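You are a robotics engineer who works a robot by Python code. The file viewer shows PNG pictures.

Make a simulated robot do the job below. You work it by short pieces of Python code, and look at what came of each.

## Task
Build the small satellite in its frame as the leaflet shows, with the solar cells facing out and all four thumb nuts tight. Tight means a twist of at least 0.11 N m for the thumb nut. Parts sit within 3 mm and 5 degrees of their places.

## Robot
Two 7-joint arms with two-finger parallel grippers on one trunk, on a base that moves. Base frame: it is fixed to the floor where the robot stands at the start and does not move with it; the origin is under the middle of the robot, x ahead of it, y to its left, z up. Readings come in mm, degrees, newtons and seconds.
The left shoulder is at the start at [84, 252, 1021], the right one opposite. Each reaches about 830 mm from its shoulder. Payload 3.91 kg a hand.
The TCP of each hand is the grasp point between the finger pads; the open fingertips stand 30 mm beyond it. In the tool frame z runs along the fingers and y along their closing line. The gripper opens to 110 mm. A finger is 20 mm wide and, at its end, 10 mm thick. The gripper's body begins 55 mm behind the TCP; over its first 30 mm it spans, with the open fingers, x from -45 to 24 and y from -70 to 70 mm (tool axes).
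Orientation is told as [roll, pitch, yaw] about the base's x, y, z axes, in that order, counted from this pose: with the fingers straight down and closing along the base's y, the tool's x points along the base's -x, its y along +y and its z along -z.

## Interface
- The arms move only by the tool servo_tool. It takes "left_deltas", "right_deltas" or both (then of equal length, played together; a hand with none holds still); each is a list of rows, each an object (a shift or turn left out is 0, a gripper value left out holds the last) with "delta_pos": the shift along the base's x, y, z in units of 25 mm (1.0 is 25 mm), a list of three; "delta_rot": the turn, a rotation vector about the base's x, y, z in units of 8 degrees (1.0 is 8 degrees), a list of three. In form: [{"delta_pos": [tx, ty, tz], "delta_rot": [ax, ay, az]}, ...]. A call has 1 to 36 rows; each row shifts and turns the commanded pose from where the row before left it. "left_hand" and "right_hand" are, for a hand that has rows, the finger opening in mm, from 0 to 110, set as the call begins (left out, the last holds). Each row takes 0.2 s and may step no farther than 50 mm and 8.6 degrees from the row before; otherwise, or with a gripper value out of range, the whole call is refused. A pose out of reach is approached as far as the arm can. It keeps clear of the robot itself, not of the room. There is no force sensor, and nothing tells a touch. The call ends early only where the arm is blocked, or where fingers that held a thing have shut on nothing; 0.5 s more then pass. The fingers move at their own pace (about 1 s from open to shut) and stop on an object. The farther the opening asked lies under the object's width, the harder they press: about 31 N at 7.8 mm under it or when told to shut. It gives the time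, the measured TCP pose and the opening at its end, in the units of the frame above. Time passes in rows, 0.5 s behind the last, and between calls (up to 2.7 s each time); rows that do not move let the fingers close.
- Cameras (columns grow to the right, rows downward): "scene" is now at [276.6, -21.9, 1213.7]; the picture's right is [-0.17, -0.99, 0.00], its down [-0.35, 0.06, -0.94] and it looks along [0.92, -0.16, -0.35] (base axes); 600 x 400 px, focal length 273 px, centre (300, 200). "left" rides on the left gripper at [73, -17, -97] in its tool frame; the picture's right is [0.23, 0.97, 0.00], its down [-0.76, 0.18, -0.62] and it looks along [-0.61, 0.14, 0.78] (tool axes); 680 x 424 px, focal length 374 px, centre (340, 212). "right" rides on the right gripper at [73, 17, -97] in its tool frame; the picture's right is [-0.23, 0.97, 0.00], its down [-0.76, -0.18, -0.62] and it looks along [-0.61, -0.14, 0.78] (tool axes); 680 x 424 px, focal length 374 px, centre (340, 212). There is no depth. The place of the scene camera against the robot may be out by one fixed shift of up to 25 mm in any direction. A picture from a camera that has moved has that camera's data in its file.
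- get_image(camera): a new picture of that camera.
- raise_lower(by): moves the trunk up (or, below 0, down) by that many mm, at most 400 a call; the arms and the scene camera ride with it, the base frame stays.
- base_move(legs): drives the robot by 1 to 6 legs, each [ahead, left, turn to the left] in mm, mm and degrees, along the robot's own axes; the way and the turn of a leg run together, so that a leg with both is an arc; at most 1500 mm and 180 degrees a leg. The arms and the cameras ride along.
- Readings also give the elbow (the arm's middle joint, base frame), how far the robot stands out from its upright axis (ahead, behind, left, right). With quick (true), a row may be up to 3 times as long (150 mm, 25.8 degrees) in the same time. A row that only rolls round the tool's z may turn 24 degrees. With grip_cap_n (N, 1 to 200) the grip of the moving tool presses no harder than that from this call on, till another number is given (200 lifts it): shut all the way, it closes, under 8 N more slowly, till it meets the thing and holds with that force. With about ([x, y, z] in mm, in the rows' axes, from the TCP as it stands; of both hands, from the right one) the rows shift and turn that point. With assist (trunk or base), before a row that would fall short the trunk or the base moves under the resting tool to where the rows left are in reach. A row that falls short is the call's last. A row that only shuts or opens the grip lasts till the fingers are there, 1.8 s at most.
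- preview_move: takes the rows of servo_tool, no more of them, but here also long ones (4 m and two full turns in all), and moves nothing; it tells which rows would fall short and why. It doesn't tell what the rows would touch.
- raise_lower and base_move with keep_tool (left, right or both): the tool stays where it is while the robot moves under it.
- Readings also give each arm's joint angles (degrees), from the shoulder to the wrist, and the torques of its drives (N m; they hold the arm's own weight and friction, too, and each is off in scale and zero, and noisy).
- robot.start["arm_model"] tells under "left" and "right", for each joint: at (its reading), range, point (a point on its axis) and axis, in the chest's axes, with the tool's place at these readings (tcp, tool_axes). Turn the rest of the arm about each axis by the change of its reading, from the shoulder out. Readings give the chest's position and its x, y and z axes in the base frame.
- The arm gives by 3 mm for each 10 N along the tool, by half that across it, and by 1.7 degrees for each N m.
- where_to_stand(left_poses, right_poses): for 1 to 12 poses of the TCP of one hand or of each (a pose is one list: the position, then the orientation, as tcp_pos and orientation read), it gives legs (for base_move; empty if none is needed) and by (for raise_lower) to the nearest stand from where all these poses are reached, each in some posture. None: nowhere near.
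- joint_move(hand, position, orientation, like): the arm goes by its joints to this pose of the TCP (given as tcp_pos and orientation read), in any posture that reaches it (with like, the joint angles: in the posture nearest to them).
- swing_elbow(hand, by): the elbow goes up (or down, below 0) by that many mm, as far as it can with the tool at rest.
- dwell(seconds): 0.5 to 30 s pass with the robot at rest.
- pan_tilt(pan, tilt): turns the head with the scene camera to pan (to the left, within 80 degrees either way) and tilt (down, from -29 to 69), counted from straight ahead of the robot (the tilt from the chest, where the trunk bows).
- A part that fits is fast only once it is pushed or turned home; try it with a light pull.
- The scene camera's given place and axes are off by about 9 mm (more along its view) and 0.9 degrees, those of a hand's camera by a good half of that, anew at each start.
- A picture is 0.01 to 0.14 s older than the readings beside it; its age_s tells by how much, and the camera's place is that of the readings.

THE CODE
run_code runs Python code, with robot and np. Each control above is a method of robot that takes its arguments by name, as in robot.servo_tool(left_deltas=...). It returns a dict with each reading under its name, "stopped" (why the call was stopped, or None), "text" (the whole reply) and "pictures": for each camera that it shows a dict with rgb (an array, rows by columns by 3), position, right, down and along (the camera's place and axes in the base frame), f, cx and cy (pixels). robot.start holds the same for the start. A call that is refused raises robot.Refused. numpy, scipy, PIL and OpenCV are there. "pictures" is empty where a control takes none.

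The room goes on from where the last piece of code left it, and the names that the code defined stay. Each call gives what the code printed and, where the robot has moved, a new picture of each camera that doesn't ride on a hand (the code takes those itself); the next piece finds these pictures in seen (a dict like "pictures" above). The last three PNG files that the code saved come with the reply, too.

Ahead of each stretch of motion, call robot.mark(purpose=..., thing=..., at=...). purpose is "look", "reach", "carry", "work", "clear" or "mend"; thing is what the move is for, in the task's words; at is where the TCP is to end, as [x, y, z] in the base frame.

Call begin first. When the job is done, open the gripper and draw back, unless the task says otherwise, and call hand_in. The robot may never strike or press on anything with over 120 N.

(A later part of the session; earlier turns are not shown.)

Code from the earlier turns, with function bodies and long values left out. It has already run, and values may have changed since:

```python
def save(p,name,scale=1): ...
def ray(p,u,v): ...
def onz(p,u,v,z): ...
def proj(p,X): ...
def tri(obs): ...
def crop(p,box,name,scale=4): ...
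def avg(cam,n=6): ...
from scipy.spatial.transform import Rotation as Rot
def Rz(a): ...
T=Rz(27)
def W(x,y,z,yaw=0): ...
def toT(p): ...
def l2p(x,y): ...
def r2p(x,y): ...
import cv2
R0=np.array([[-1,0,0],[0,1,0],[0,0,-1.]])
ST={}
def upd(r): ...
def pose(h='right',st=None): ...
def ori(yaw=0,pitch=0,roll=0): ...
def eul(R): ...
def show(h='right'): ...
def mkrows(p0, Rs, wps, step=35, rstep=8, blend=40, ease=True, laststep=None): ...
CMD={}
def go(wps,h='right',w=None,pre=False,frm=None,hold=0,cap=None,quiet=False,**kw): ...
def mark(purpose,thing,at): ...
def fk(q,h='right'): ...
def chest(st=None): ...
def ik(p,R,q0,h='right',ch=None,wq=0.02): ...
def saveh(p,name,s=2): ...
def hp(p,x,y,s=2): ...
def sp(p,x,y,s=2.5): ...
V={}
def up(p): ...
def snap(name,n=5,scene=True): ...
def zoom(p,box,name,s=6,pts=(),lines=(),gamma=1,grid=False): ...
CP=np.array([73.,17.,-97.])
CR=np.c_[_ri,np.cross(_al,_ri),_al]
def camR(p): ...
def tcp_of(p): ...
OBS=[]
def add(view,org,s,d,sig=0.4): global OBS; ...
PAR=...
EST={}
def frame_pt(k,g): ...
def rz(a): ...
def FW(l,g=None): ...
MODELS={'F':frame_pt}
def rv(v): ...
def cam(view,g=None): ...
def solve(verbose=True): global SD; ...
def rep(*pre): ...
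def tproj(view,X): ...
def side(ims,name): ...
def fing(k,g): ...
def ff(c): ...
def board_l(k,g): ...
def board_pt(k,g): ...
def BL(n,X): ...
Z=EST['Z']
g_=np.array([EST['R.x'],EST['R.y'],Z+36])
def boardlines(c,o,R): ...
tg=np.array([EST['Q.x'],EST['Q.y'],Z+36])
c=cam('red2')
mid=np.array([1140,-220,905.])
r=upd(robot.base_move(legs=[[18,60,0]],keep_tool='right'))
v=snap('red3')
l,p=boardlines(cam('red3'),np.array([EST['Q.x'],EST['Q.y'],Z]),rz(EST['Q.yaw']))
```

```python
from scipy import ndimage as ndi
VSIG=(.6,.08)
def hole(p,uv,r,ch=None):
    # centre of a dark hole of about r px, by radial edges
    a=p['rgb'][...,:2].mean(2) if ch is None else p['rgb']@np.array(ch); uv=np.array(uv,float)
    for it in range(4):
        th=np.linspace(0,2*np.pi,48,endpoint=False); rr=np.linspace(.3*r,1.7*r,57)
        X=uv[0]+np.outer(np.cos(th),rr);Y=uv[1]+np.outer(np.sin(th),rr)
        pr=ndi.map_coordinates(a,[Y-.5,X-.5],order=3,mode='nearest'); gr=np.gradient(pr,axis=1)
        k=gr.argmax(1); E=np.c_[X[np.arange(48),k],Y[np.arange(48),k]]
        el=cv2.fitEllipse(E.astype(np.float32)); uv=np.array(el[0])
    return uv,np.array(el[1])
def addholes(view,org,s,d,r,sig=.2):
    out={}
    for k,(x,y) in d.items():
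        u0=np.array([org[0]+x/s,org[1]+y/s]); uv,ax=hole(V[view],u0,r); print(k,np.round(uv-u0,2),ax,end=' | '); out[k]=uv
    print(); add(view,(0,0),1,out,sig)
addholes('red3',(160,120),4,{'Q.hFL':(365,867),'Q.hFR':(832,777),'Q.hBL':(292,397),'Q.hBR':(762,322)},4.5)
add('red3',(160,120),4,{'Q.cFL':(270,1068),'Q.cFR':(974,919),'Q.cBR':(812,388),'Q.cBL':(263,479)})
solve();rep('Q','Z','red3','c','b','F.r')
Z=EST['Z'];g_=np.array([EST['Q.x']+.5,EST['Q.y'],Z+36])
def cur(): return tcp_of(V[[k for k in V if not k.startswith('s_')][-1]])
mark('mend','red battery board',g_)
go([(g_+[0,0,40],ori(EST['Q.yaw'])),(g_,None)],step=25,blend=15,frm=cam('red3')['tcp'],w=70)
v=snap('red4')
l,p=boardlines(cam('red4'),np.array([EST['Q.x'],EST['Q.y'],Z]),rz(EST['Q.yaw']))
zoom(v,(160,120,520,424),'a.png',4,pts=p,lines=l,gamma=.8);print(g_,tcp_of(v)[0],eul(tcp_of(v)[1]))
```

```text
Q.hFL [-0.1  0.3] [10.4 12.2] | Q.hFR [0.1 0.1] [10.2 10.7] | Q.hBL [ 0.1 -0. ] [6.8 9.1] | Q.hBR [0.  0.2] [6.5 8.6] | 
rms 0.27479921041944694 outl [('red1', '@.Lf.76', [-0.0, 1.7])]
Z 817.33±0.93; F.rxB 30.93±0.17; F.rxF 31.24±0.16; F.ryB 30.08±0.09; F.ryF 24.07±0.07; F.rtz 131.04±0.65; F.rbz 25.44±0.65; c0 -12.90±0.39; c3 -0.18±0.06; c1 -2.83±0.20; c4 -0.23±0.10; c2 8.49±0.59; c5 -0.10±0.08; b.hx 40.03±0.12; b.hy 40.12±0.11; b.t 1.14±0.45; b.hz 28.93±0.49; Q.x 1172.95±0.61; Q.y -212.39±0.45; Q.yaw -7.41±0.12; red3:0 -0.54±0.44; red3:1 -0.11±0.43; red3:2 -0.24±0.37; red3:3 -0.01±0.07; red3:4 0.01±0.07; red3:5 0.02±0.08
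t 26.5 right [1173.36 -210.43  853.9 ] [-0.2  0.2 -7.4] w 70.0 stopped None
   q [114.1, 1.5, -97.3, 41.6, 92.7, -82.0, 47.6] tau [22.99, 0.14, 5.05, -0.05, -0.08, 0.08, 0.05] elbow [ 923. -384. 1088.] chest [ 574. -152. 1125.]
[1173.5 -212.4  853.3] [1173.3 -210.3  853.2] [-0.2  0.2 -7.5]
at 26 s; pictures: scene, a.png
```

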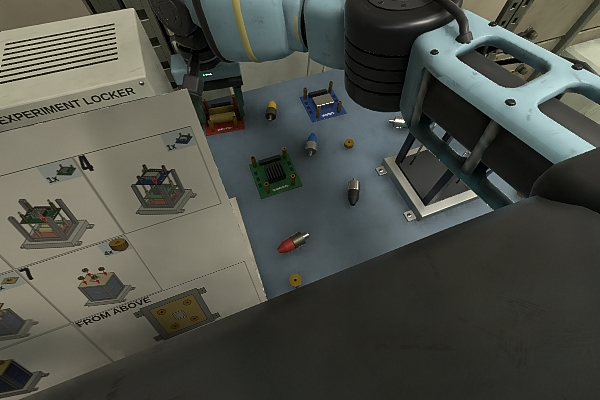

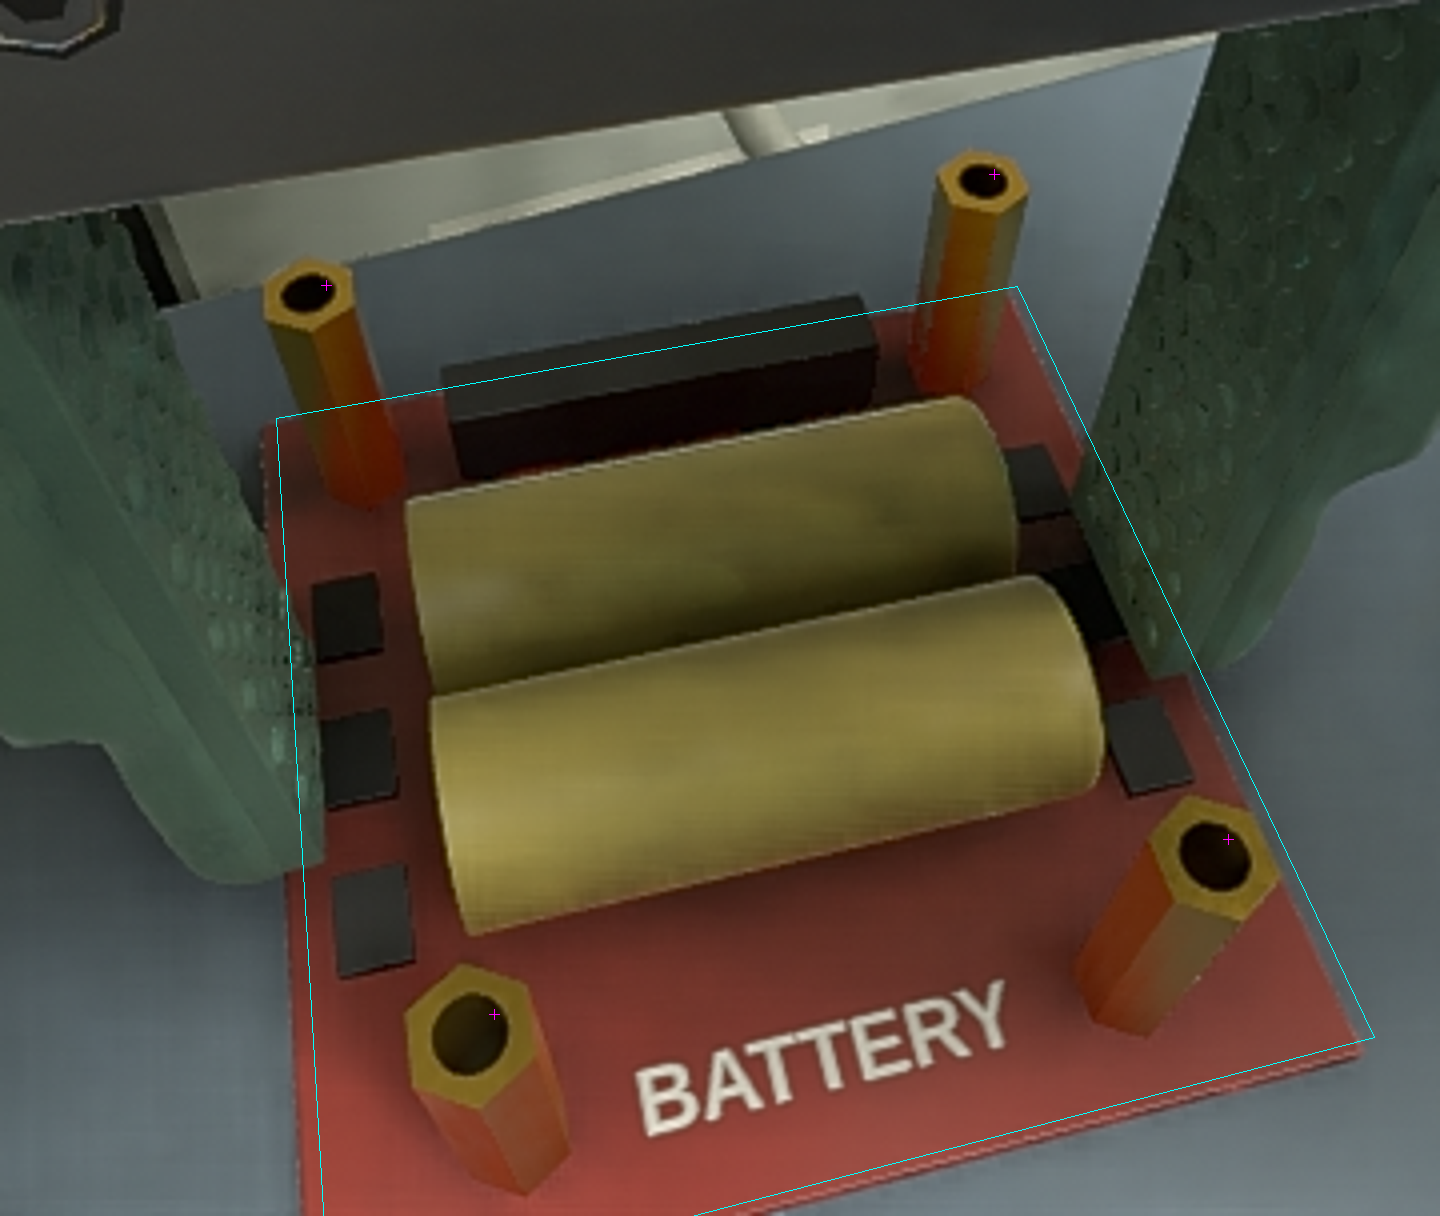

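```python
addholes('red4',(160,120),4,{'Q.hFL':(471,1035),'Q.hFR':(1215,856)},9)
addholes('red4',(160,120),4,{'Q.hBL':(308,293),'Q.hBR':(983,180)},5.5)
add('red4',(160,120),4,{'Q.cFR':(1364,1048),'Q.cBL':(260,427)})
def grip(w,n=1,cap=None,h='right'):
    a={h+'_deltas':[{'delta_pos':[0,0,0]}]*n,h+'_hand':w}
    if cap: a['grip_cap_n']=cap
    r=upd(robot.servo_tool(**a)); show(h); return r
mark('reach','red battery board',g_)
grip(0)
v=snap('red5',scene=False); save(v,'a.png',2)
```

```text
Q.hFL [-0.2 -0. ] [18.5 21.1] | Q.hFR [-0.   0.3] [15.8 19.5] | 
Q.hBL [0.1 0.2] [ 9.7 13.8] | Q.hBR [0.1 0.4] [ 8.8 12.4] | 
t 27.5 right [1173.44 -210.7   853.8 ] [-0.2  0.2 -7.4] w 49.7 stopped None
   q [114.1, 1.6, -97.3, 41.6, 92.6, -82.0, 47.6] tau [22.93, -0.36, 5.35, -0.44, 0.09, -0.03, -0.01] elbow [ 923. -384. 1088.] chest [ 574. -152. 1125.]
at 28 s; pictures: scene, a.png
```

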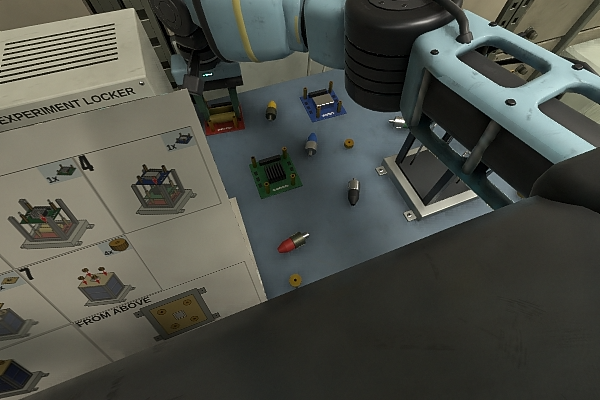

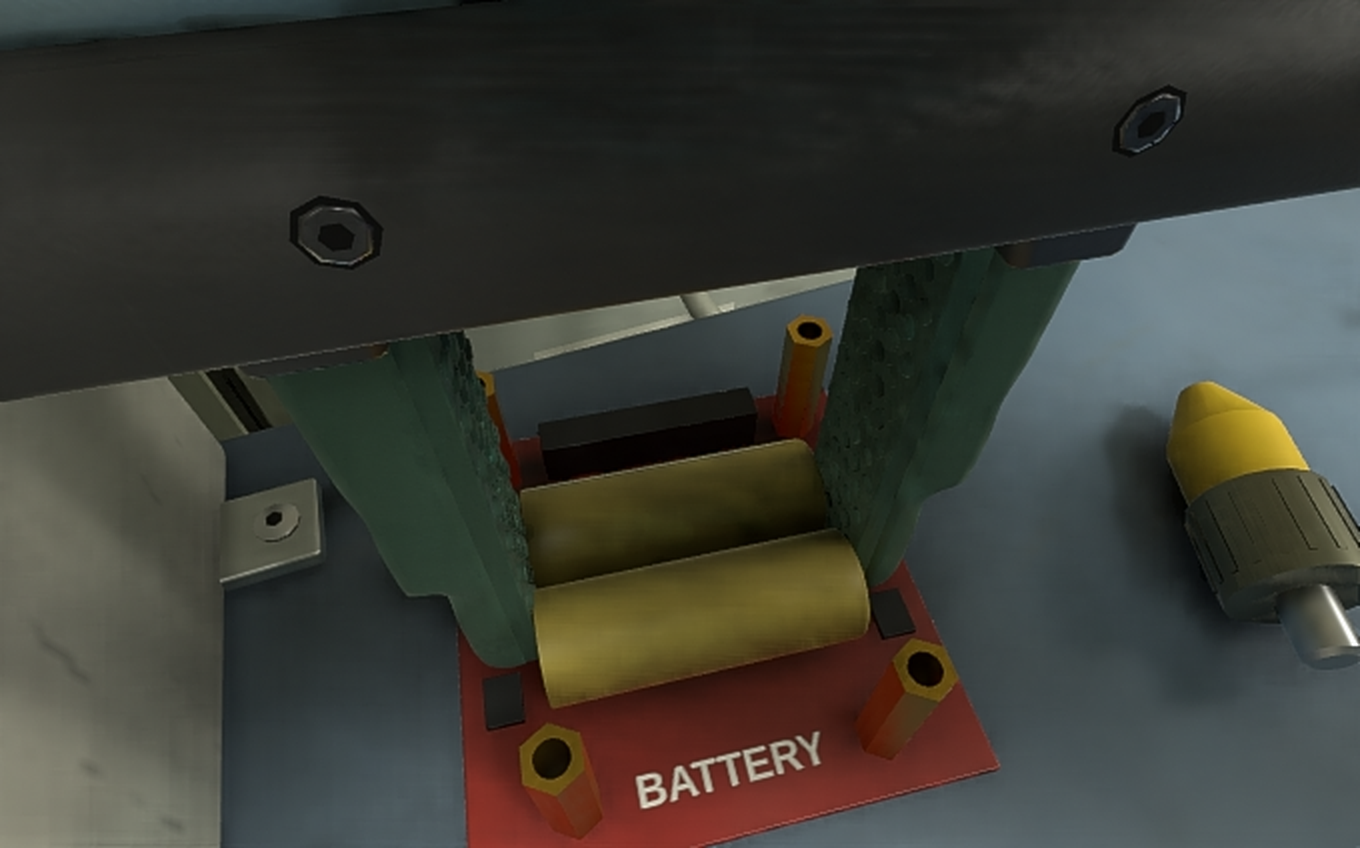

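```python
solve(); rep('F','Z','c','b')
def camat(t,R):
    g=EST; Rc=R@rv([g['c3'],g['c4'],g['c5']])@CR
    return {'position':np.array(t)+R@(CP+[g['c0'],g['c1'],g['c2']]),'right':Rc[:,0],'down':Rc[:,1],'along':Rc[:,2],'f':374.5*(1+g['f']),'cx':340.,'cy':212.,'tcp':(np.array(t),R)}
def LM(k): return MODELS[k.split('.')[0]](k,EST) if '.' in k else np.array([EST['%s:%d'%(k,i)] for i in range(3)])
C4=['FL','FR','BR','BL']
def framelines(c):
    L_=[[LM('F.rt'+k),LM('F.rb'+k)] for k in C4]+[[LM('F.po'+k),LM('F.pb'+k)] for k in C4]+[[LM('F.ba'+k) for k in C4+C4[:1]]]+[[LM('F.eo'+k),LM('F.ei'+k)] for k in C4]
    return [proj(c,l) for l in L_]
nutC=onz(cam('f1'),1085.5/2,768/2,EST['nutB:2']);print(nutC,LM('rk1'),LM('rk2'))
ims=[]
for t in [(880,-430,1000),(884,-528,992)]:
    c=camat(t,ori(0)); ims.append(zoom(V['red5'],(0,0,680,424),'a.png',1.2,lines=framelines(c),pts=proj(c,[nutC,LM('nutB'),LM('rk1'),LM('rk2')])))
side(ims,'a.png')
go([(g_+[0,0,70],None),((1010,-345,1003),ori(-3)),((884,-432,1000),ori(0))],pre=True)
```

```text
rms 0.27649091502614703 outl [('red1', '@.Lf.76', [-0.0, 1.6])]
F.x 883.87±0.64; F.y -528.22±0.47; F.yaw -0.26±0.10; Z 817.46±0.88; F.scx 50.28±0.20; F.scy 74.54±0.24; F.scz 4.45±0.65; F.ba 64.43±0.19; F.baz 18.56±0.67; F.eo 58.76±0.22; F.ei 41.69±0.20; F.ey 81.03±0.22; F.ez 2.08±0.45; F.po 50.46±0.15; F.poz 119.39±0.63; F.rxB 30.88±0.16; F.rxF 31.25±0.14; F.ryB 30.07±0.08; F.ryF 24.06±0.06; F.rtz 131.05±0.63; F.rbz 25.50±0.65; c0 -12.93±0.39; c3 -0.18±0.05; c1 -2.85±0.19; c4 -0.23±0.09; c2 8.54±0.59; c5 -0.12±0.08; b.hx 39.95±0.11; b.hy 40.16±0.10; b.t 1.14±0.45; b.hz 28.93±0.49
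[ 797.8 -667.3  830.5] [ 992.3 -644.1  823.4] [ 904.5 -645.7  820.1]
14 every row is in reach
at 28 s; pictures: scene, a.png
```

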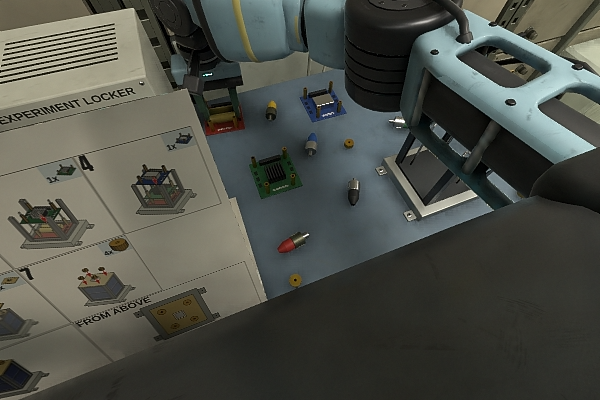

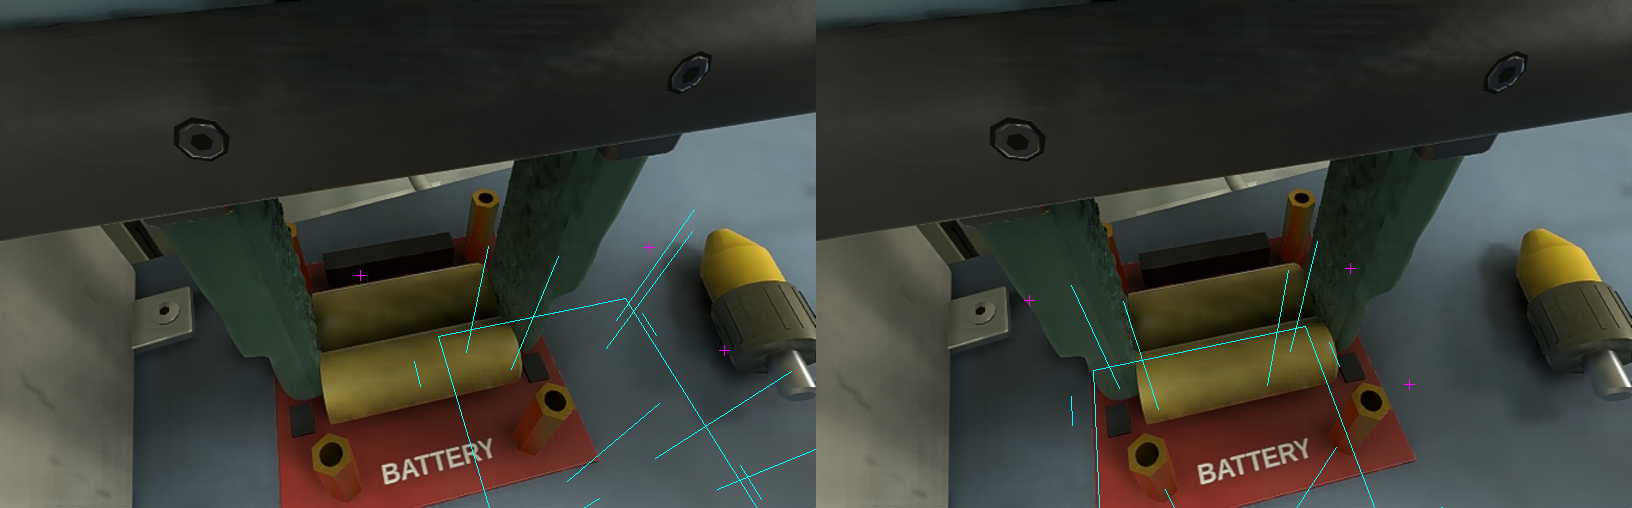

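```python
mark('carry','red battery board',(884,-528,880))
go([(g_+[0,-3,70],None),((1010,-345,1003),ori(-3)),((880,-440,1000),ori(-.2))],frm=tcp_of(V['red5']),step=40)
v=snap('red6')
def ov(view,box,name,s,gamma=.7,extra=()):
    c=cam(view); P_=[LM(k) for k in sorted({o[1] for o in OBS}) if k[0] not in '@RQ' and (k+':0' in EST or '.' in k)]
    P_=[x for x in P_ if (x-c['position'])@c['along']>10]
    return zoom(V[view],box,name,s,pts=proj(c,P_),gamma=gamma,lines=extra)
zoom(v,(0,100,680,424),'a.png',2.3,gamma=.8); zoom(v,(430,130,680,424),'b.png',4.5,gamma=.7); print(tcp_of(v)[0],eul(tcp_of(v)[1]))
c=cam('red6');print({k:tuple(np.round((proj(c,LM(k))-[430,130])*4.5).astype(int).tolist()) for k in ['F.rtBR','F.rtFR','F.rtFL','F.rbBR','F.rbFR','F.poBR','F.scBR','F.eoBR','F.eiBR','F.scFR','F.eiFR','rk1','rk2']})
```

```text
t 30.6 right [ 879.7  -440.94 1000.3 ] [0.  0.  0.1] w 49.7 stopped None
   q [134.7, 70.0, -91.9, 135.2, 103.3, -95.3, 65.8] tau [10.4, -2.78, 6.34, -1.56, -0.05, 0.01, 0.03] elbow [ 727. -710. 1153.] chest [ 574. -152. 1126.]
[ 877.9 -440.4 1001.5] [ 0.1 -0.1 -0. ]
{'F.rtBR': (564, 291), 'F.rtFR': (905, 818), 'F.rtFL': (408, 939), 'F.rbBR': (272, 728), 'F.rbFR': (443, 1140), 'F.poBR': (579, 211), 'F.scBR': (414, 635), 'F.eoBR': (417, 595), 'F.eiBR': (467, 676), 'F.scFR': (776, 1234), 'F.eiFR': (768, 1165), 'rk1': (450, 346), 'rk2': (721, 735)}
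at 31 s; pictures: scene, a.png, b.png
```

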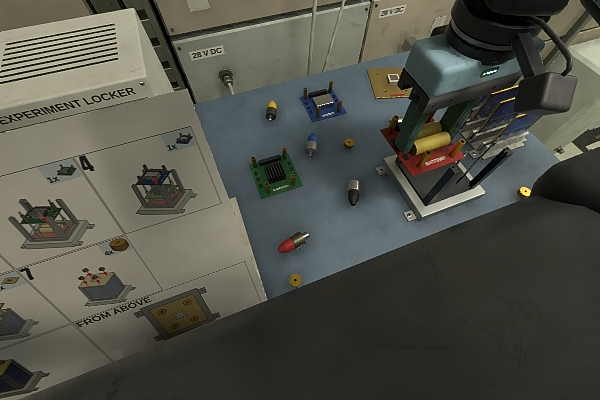

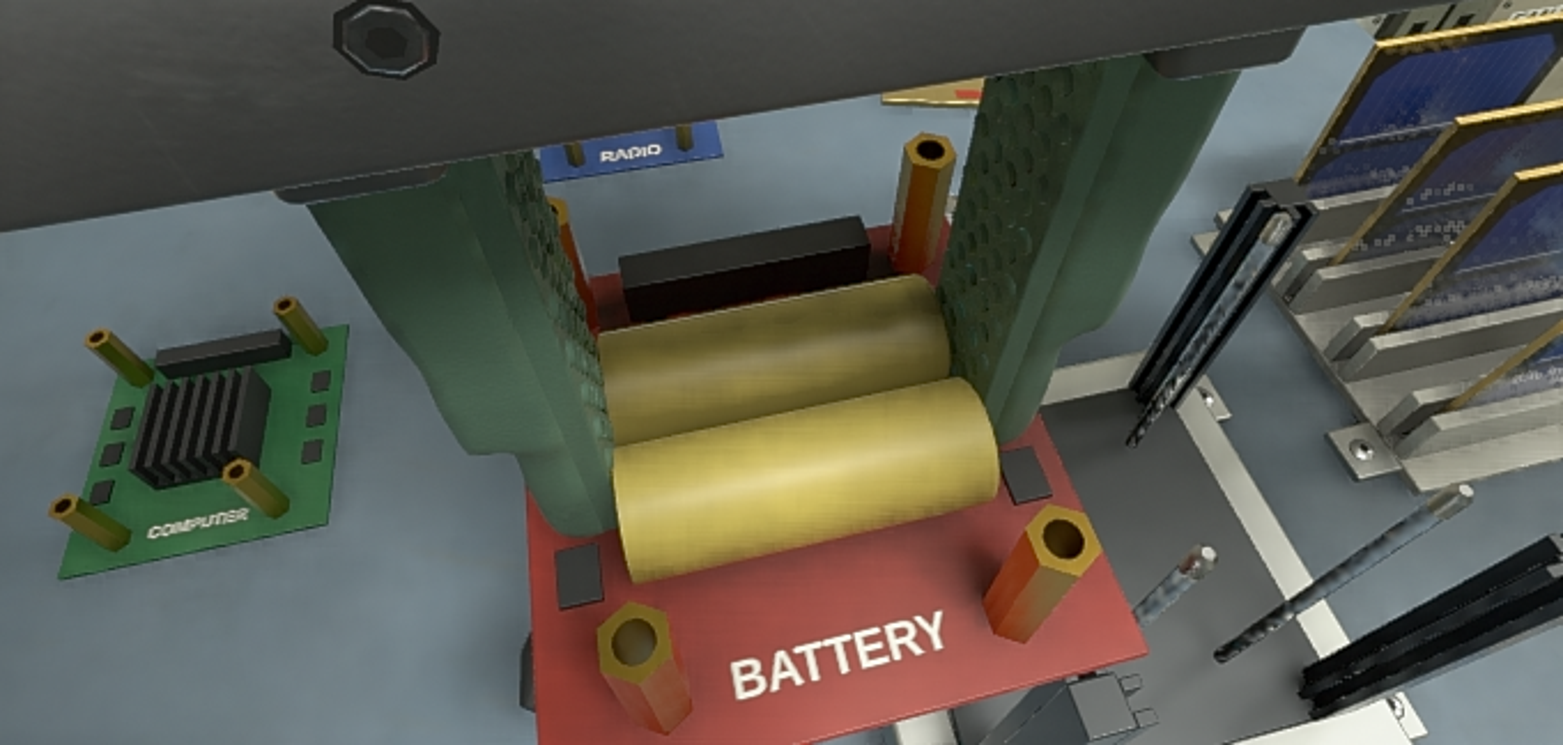

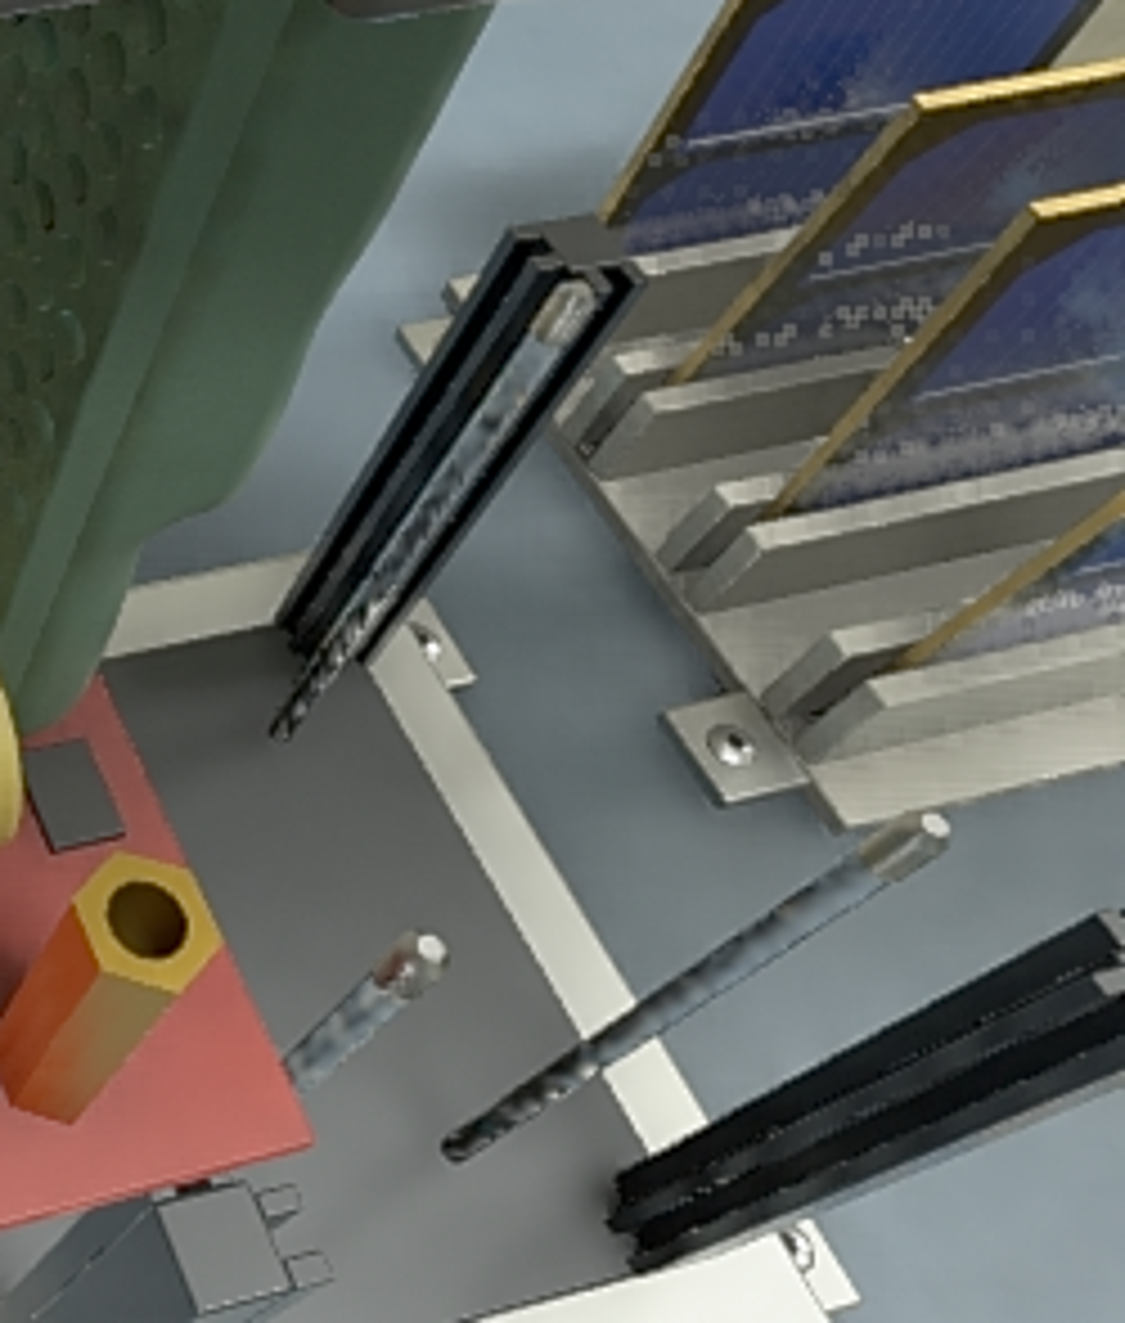

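```python
PAR.update({'s1x':(0,1),'s1y':(0,1),'s1a':(0,.1)})
STAND1={'r5','f1','red1','red2'}
def prior(p):
    t,R=tcp_of(p)
    if 'tcp' in p and p is not V['r5']:
        t2,R2_=p['tcp']; t=(t+t2)/2; R=Rot.from_matrix([R,R2_]).mean().as_matrix()
    return t,R
for p in V.values(): p.pop('tcpc',None)
def cam(view,g=None):
    g=g or EST; p=V[view]
    if 'tcpc' not in p: p['tcpc']=prior(p)
    t,R=p['tcpc']
    if view in STAND1:
        A=rz(g['s1a']); t=A@(t-[510,-200,0])+[510+g['s1x'],-200+g['s1y'],0]; R=A@R
    d=[g.get('%s:%d'%(view,i),0) for i in range(6)]
    t=t+d[:3]; R=rv(d[3:])@R
    Rc=R@rv([g['c3'],g['c4'],g['c5']])@CR
    return {'position':t+R@(CP+[g['c0'],g['c1'],g['c2']]),'right':Rc[:,0],'down':Rc[:,1],'along':Rc[:,2],'f':p['f']*(1+g['f']),'cx':340.,'cy':212.,'rgb':p['rgb'],'tcp':(t,R)}
VSIG=(.7,.08)
add('red6',(430,130),4.5,{'F.rtFR':(936,827),'F.rtFL':(432,949)},.2)
add('red6',(430,130),4.5,{'F.rtBR':(581,291),'F.rbBR':(281,733),'F.rbFR':(453,1151),'F.eiBR':(477,680),'rk2':(735,740),'F.poFL':(197,1314),'F.eoFR':(861,1301),'ra':(664,713),'rb':(723,802),'rc':(843,828),'rd':(867,682),'re':(745,530),'rf':(832,632),'rg':(714,484)})
add('red6',(0,100),2.3,{'B.cFR':(724,155)},.6)
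addholes('red6',(0,100),2.3,{'G.hBL':(98,338),'G.hBR':(286,305),'G.hFL':(65,506),'G.hFR':(237,472)},2.6,.25)
# held part: pose in tool frame
def held(g,n): return np.array([g[n+'.x'],g[n+'.y'],g[n+'.z']]), R0.T@rv([g[n+'.a'],g[n+'.b'],g[n+'.c']])
def newheld(n,lfun,z=36,sa=1.5):
    PAR.update({n+'.x':(0,5),n+'.y':(0,1),n+'.z':(z,1.5),n+'.a':(0,.5),n+'.b':(0,sa),n+'.c':(0,.5)})
    def f(k,g):
        o,R=held(g,n); return o+R@lfun(k.split('.')[1],g)
    MODELS[n]=f
newheld('@R',board_l)
addholes('red6',(0,100),2.3,{'@R.hFL':(633,641),'@R.hFR':(1064,538)},9,.15)
addholes('red6',(0,100),2.3,{'@R.hBR':(931,150)},5.3,.15)
add('red6',(430,130),4.5,{'@R.cFR':(314,1139)})
print([hole(V['red5'],np.array(x)/2,r)[0] for x,r in [((551,758),9),((925,668),9),((809,330),5.3)]],[o[2:4] for o in OBS if o[1].startswith('@R.h')])
side([zoom(V['f1'],(415,190,505,310),'a.png',8,gamma=.8),zoom(V['r5'],(425,265,515,385),'a.png',8,gamma=.8)],'a.png')
side([zoom(V['red6'],(15,220,165,360),'b.png',6,gamma=.7),zoom(V['red6'],(370,150,430,240),'b.png',8,gamma=.7)],'b.png')
```

```text
G.hBL [-0.4 -0.2] [3.8 6.8] | G.hBR [-0.6  0.1] [3.8 6. ] | G.hFL [-0.8  0. ] [4.7 8.3] | G.hFR [-0.2 -0. ] [5.  7.3] | 
@R.hFL [0.7 0.7] [18.9 21.3] | @R.hFR [0.1 0.7] [16.  19.5] | 
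@R.hBR [0.1 0.1] [ 8.7 12.3] | 
[array([275.9, 379.4]), array([462.8, 334.7]), array([404.9, 165.4])] [(np.float64(275.9117126464844), np.float64(379.3590393066406)), (np.float64(462.72686767578125), np.float64(334.59185791015625)), (np.float64(404.8955993652344), np.float64(165.36520385742188))]
at 31 s; pictures: a.png, b.png
```

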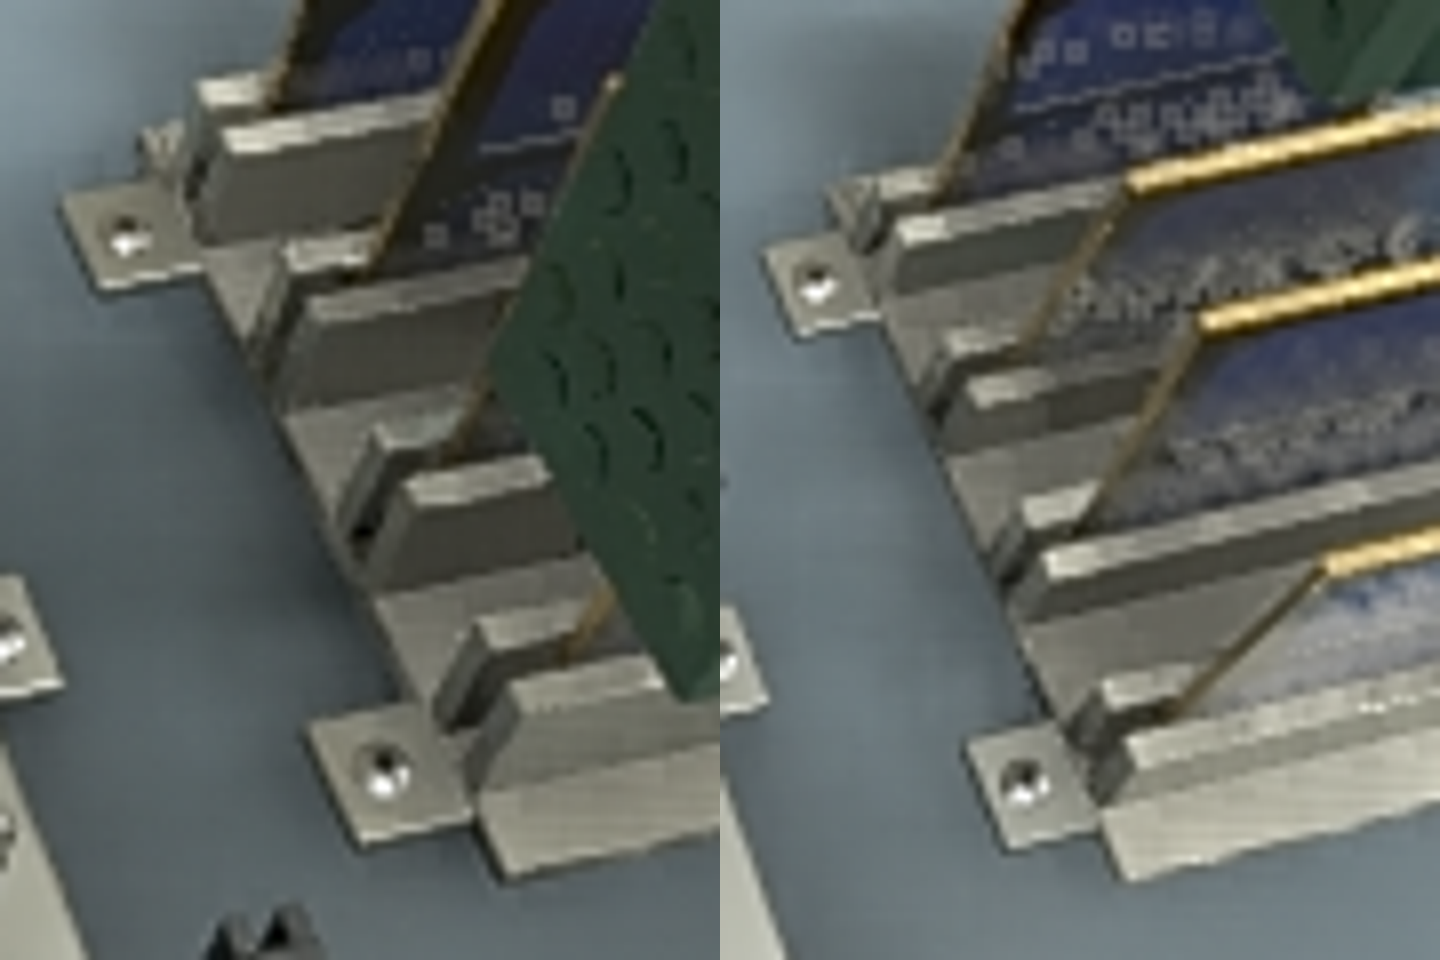

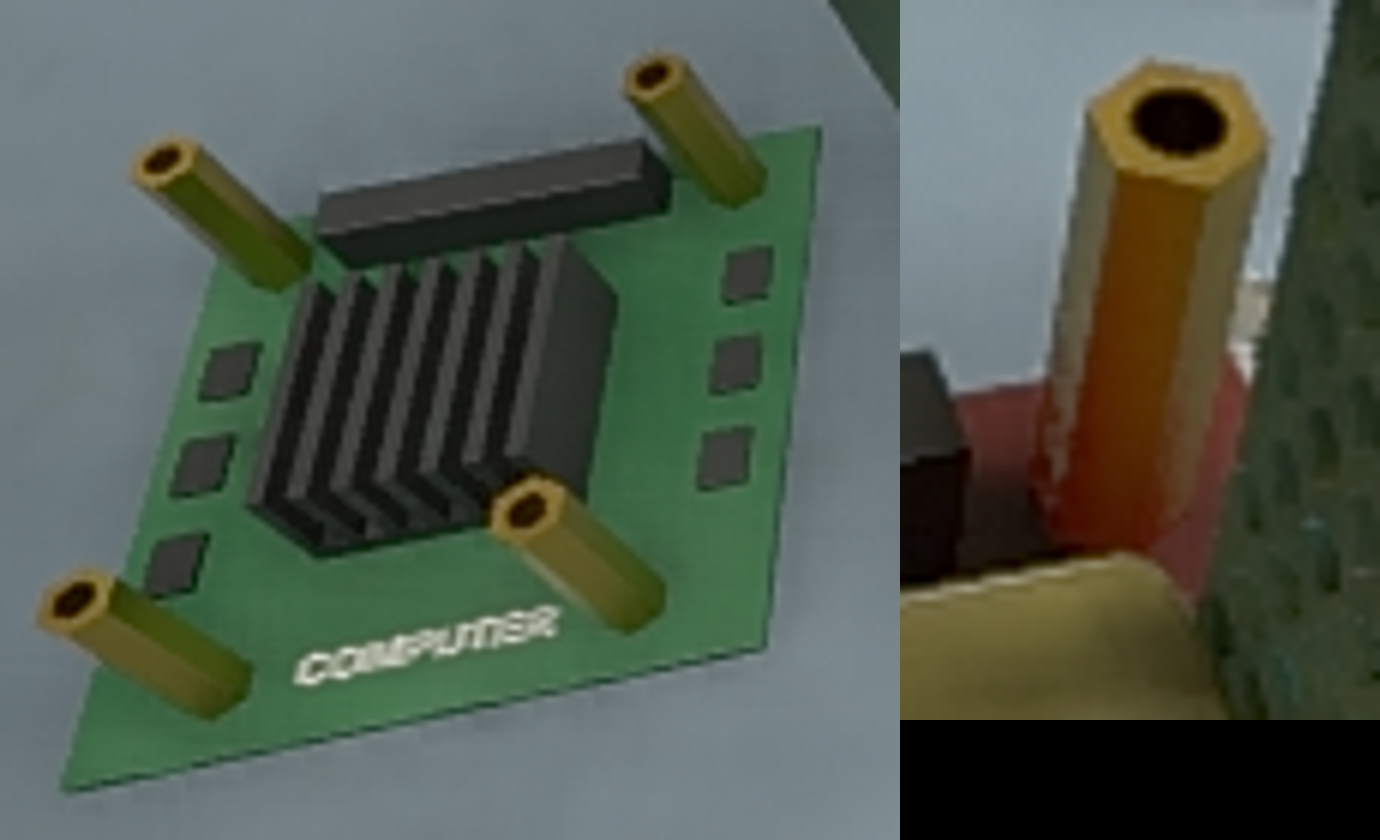

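```python
add('f1',(415,190),8,{'ra':(307,727),'rb':(362,845),'rc':(508,878),'rd':(506,683),'re':(404,481),'rf':(472,620),'rg':(372,430),'rk1':(127,228),'rk2':(388,763)})
add('r5',(425-90,265),8,{'ra':(964,741),'rb':(1005,850),'rc':(1125,882),'rd':(1123,737),'re':(1040,555),'rf':(1098,684),'rg':(1020,502),'rk1':(818,277),'rk2':(1026,775)})
add('red6',(15,220),6,{'G.cFL':(58,791),'G.cFR':(766,647),'G.cBR':(821,125)})
add('red6',(370-900/8,150),8,{'@R.cBR':(1231,353)},.6)
import time;t0=time.time()
solve();rep('F','Z','c','@','k','b','G','red6','s1');print(time.time()-t0)
def target(n,pos,yaw=0):
    # TCP pose that puts held part n at frame-local pos
    o,R=held(EST,n); Rw=rz(EST['F.yaw']+yaw); Rt=Rw@R.T; return FW(pos)-Rt@o,Rt
t,R=target('@R',[0,0,EST['F.rtz']+5]);print(t,eul(R),cam('red6')['tcp'][0],eul(cam('red6')['tcp'][1]))
```

```text
rms 0.2618378989346252 outl [('red1', '@.Lf.76', [0.0, 1.7])]
F.x 883.23±0.65; F.y -528.25±0.56; F.yaw -0.26±0.11; Z 818.25±0.80; F.scx 50.16±0.20; F.scy 74.38±0.23; F.scz 4.55±0.61; F.ba 64.28±0.19; F.baz 18.66±0.62; F.eo 58.63±0.19; F.ei 41.55±0.18; F.ey 80.90±0.22; F.ez 2.23±0.43; F.po 50.37±0.12; F.poz 119.24±0.52; F.rxB 30.75±0.12; F.rxF 31.19±0.11; F.ryB 29.98±0.08; F.ryF 23.99±0.06; F.rtz 131.23±0.47; F.rbz 25.47±0.51; c0 -12.98±0.35; c3 -0.17±0.05; c1 -2.81±0.18; c4 -0.24±0.07; c2 8.71±0.55; c5 -0.08±0.08; k1 -0.00±0.00; @.z 29.95±0.29; @.hw 9.74±0.09; @.x 0.05±0.20; @.dy 0.23±0.17; b.hx 39.82±0.11; b.hy 40.06±0.10; b.t 1.09±0.41; b.hz 28.88±0.43; G.x 996.63±0.73; G.y -266.70±0.64; G.yaw -0.32±0.14; s1x -0.31±0.52; s1y -0.10±0.62; s1a 0.02±0.06; @R.x 1.09±0.34; @R.y 0.01±0.14; @R.z 35.11±0.69; @R.a 0.26±0.19; @R.b -0.17±0.12; @R.c 0.05±0.10; red6:0 0.40±0.52; red6:1 0.30±0.51; red6:2 -0.77±0.34; red6:3 0.01±0.05; red6:4 -0.02±0.05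; red6:5 -0.06±0.06
3.837890625
[ 884.4 -528.1  989.6] [-0.3  0.2 -0.3] [ 879.2 -440.4 1000.1] [ 0.1 -0.  -0. ]
at 31 s; pictures: none, as the robot has not moved
```

```python
go([(t+[0,0,9],R),(t,R)],frm=cam('red6')['tcp'],step=25,blend=15)
v=snap('red7');print(prior(v)[0],eul(prior(v)[1]))
def pred(view,keys,org,s):
    c=cam(view);print({k:tuple(np.round((proj(c,LM(k))-org)*s).astype(int).tolist()) for k in keys})
zoom(v,(450,170,680,424),'a.png',5,gamma=.8);pred('red7',['ra','rb','rc','rd','re','rf','rg','rk2'],(450,170),5)
zoom(v,(0,220,260,424),'b.png',5,gamma=.8);pred('red7',['F.eoBL','F.eiBL','F.scBL','F.baBL','G.cFR','G.cBR','G.hBR'],(0,220),5)
```

```text
t 32.2 right [ 885.43 -528.59  988.7 ] [-0.3  0.1 -0.5] w 49.7 stopped None
   q [131.6, 82.9, -91.0, 130.0, 98.9, -98.5, 48.2] tau [8.72, -2.19, 6.93, -0.6, -0.06, 0.09, 0.05] elbow [ 658. -729. 1130.] chest [ 574. -152. 1126.]
[ 885.6 -527.9  989.4] [-0.3  0.1 -0.5]
{'ra': (150, 717), 'rb': (205, 830), 'rc': (342, 863), 'rd': (350, 691), 're': (239, 498), 'rf': (316, 629), 'rg': (210, 444), 'rk2': (226, 752)}
{'F.eoBL': (1049, 563), 'F.eiBL': (1051, 685), 'F.scBL': (1094, 606), 'F.baBL': (1141, 451), 'G.cFR': (-31, 705), 'G.cBR': (136, 205), 'G.hBR': (-83, 171)}
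at 32 s; pictures: scene, a.png, b.png
```

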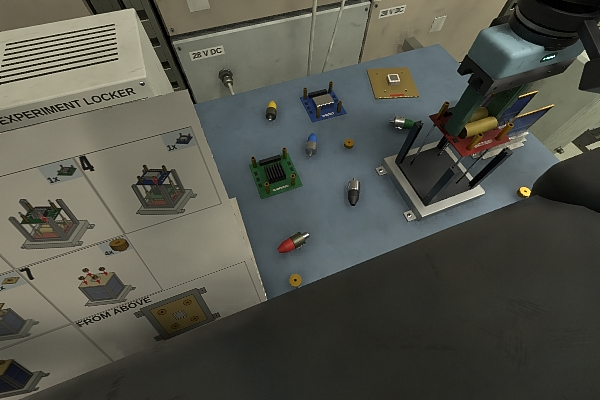

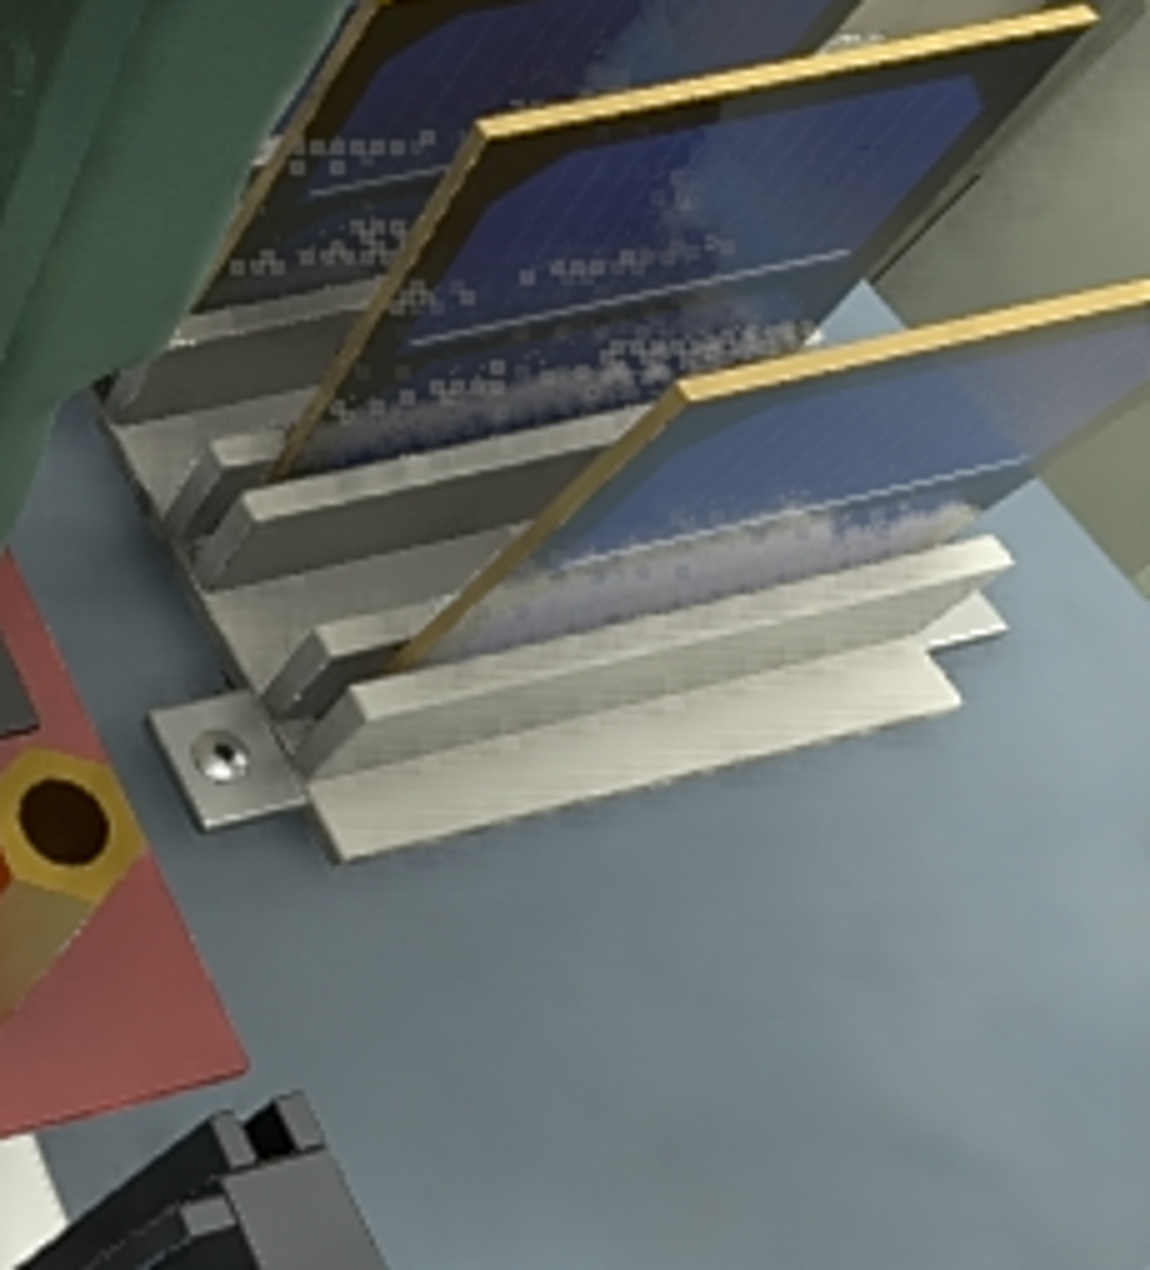

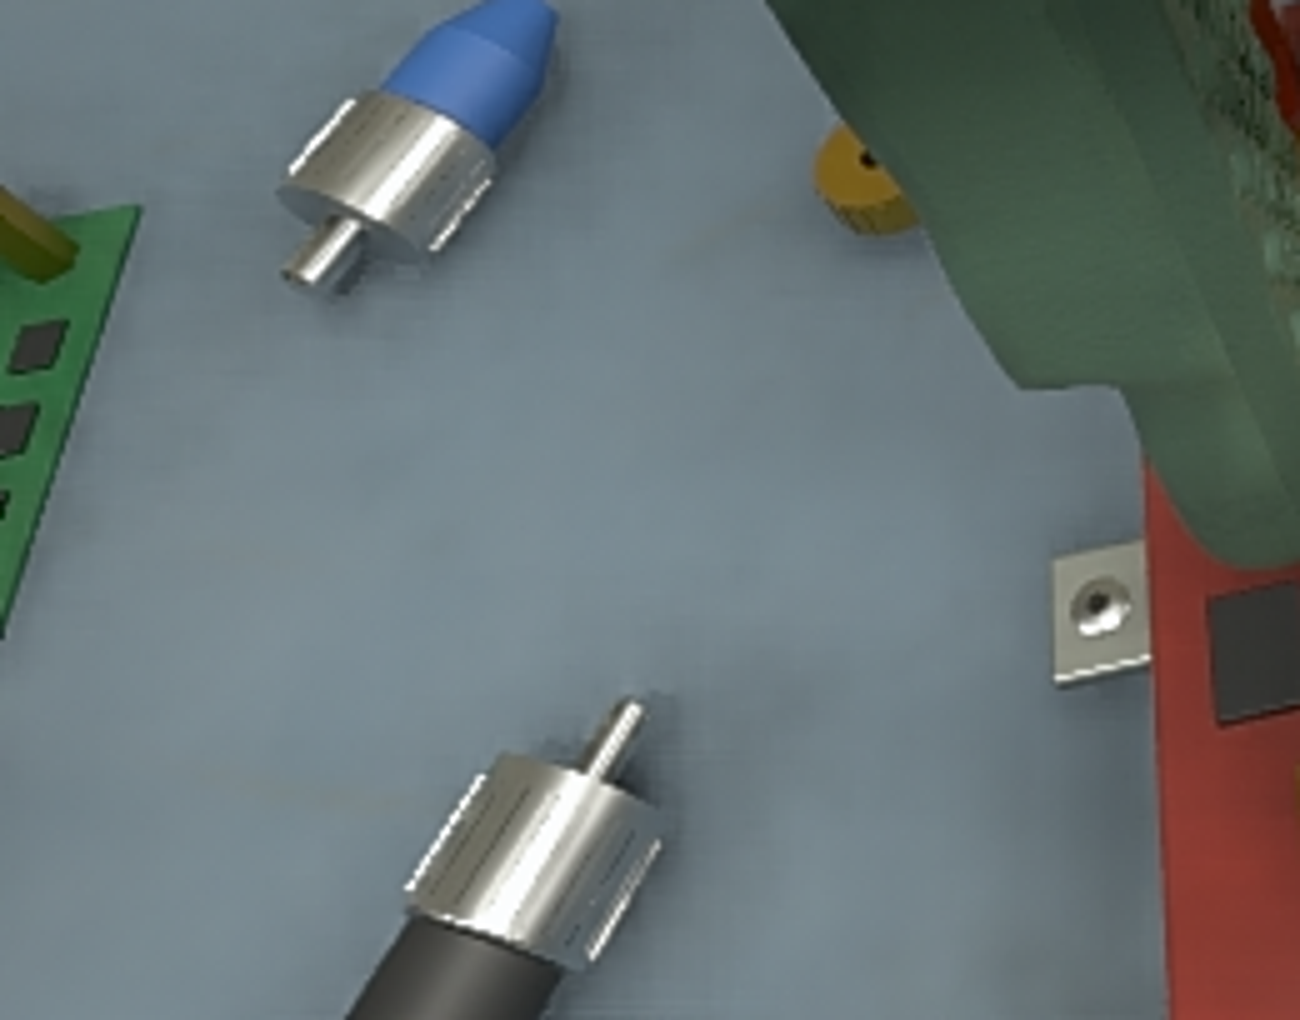

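```python
PAR.update({'F.pw':(8.5,2),'F.ll':(4,2)})
_fp=frame_pt
def frame_pt2(k,g):
    t=k[2:4]
    if t not in('pi','px','py'): return _fp(k,g)
    sx=1 if k[4]=='B' else -1; sy=1 if k[5]=='L' else -1; a=g['F.po'];b=a-g['F.pw'];c=b-g['F.ll']
    l={'pi':(b,b),'px':(c,a),'py':(a,c)}[t]
    return FW([sx*l[0],sy*l[1],g['F.poz']],g)
MODELS['F']=frame_pt2
add('red7',(450,170),5,{'ra':(148,712),'rb':(204,828),'rc':(341,862),'rd':(350,687),'re':(239,495),'rf':(314,628),'rg':(208,441),'rk2':(225,751),'F.piFR':(220,1180),'F.pxFR':(302,1090)},.3)
add('red7',(0,220),5,{'F.eoBL':(1052,559),'F.eiBL':(1054,685),'F.scBL':(1098,603),'G.cBR':(139,204),'nutB':(871,159)},.3)
add('red6',(430,130),4.5,{'F.piFL':(249,1180),'F.pyFL':(334,1279)})
add('f1',(260,285),7,{'F.pxFR':(1345,126),'F.pyFR':(1281,268),'F.pyFL':(464,456)})
add('f1',(260,195),7,{'F.pyBL':(286,201),'F.pyBR':(941,78)})
solve();rep('F','Z','c','@R','red7')
t,R=target('@R',[0,0,EST['F.rtz']+5]);tc,Rc=cam('red7')['tcp']
np.set_printoptions(precision=2,suppress=True)
print(t,eul(R),tc,eul(Rc),t-tc)
```

```text
rms 0.2633441426612696 outl [('f1', 'F.pbFL', [-0.5, 1.0]), ('red1', '@.Lf.76', [0.0, 1.7])]
F.x 883.30±0.55; F.y -528.39±0.45; F.yaw -0.26±0.10; Z 818.13±0.78; F.scx 50.19±0.18; F.scy 74.36±0.22; F.scz 4.48±0.56; F.ba 64.30±0.18; F.baz 18.61±0.61; F.eo 58.74±0.18; F.ei 41.44±0.16; F.ey 80.90±0.21; F.ez 2.21±0.42; F.po 50.43±0.12; F.poz 119.21±0.48; F.rxB 30.80±0.11; F.rxF 31.17±0.10; F.ryB 30.00±0.08; F.ryF 24.01±0.05; F.rtz 131.20±0.46; F.rbz 25.33±0.49; c0 -13.06±0.34; c3 -0.17±0.05; c1 -2.82±0.18; c4 -0.21±0.06; c2 8.71±0.55; c5 -0.08±0.08; @R.x 1.08±0.34; @R.y 0.00±0.14; @R.z 35.17±0.69; @R.a 0.28±0.19; @R.b -0.18±0.11; @R.c 0.04±0.10; F.pw 8.15±0.09; F.ll 3.64±0.10; red7:0 -0.19±0.44; red7:1 0.16±0.44; red7:2 0.24±0.34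; red7:3 -0.00±0.05; red7:4 0.02±0.06; red7:5 -0.02±0.05
[ 884.49 -528.23  989.5 ] [-0.28  0.18 -0.3 ] [ 885.41 -527.78  989.67] [-0.32  0.13 -0.53] [-0.92 -0.45 -0.17]
at 32 s; pictures: none, as the robot has not moved
```

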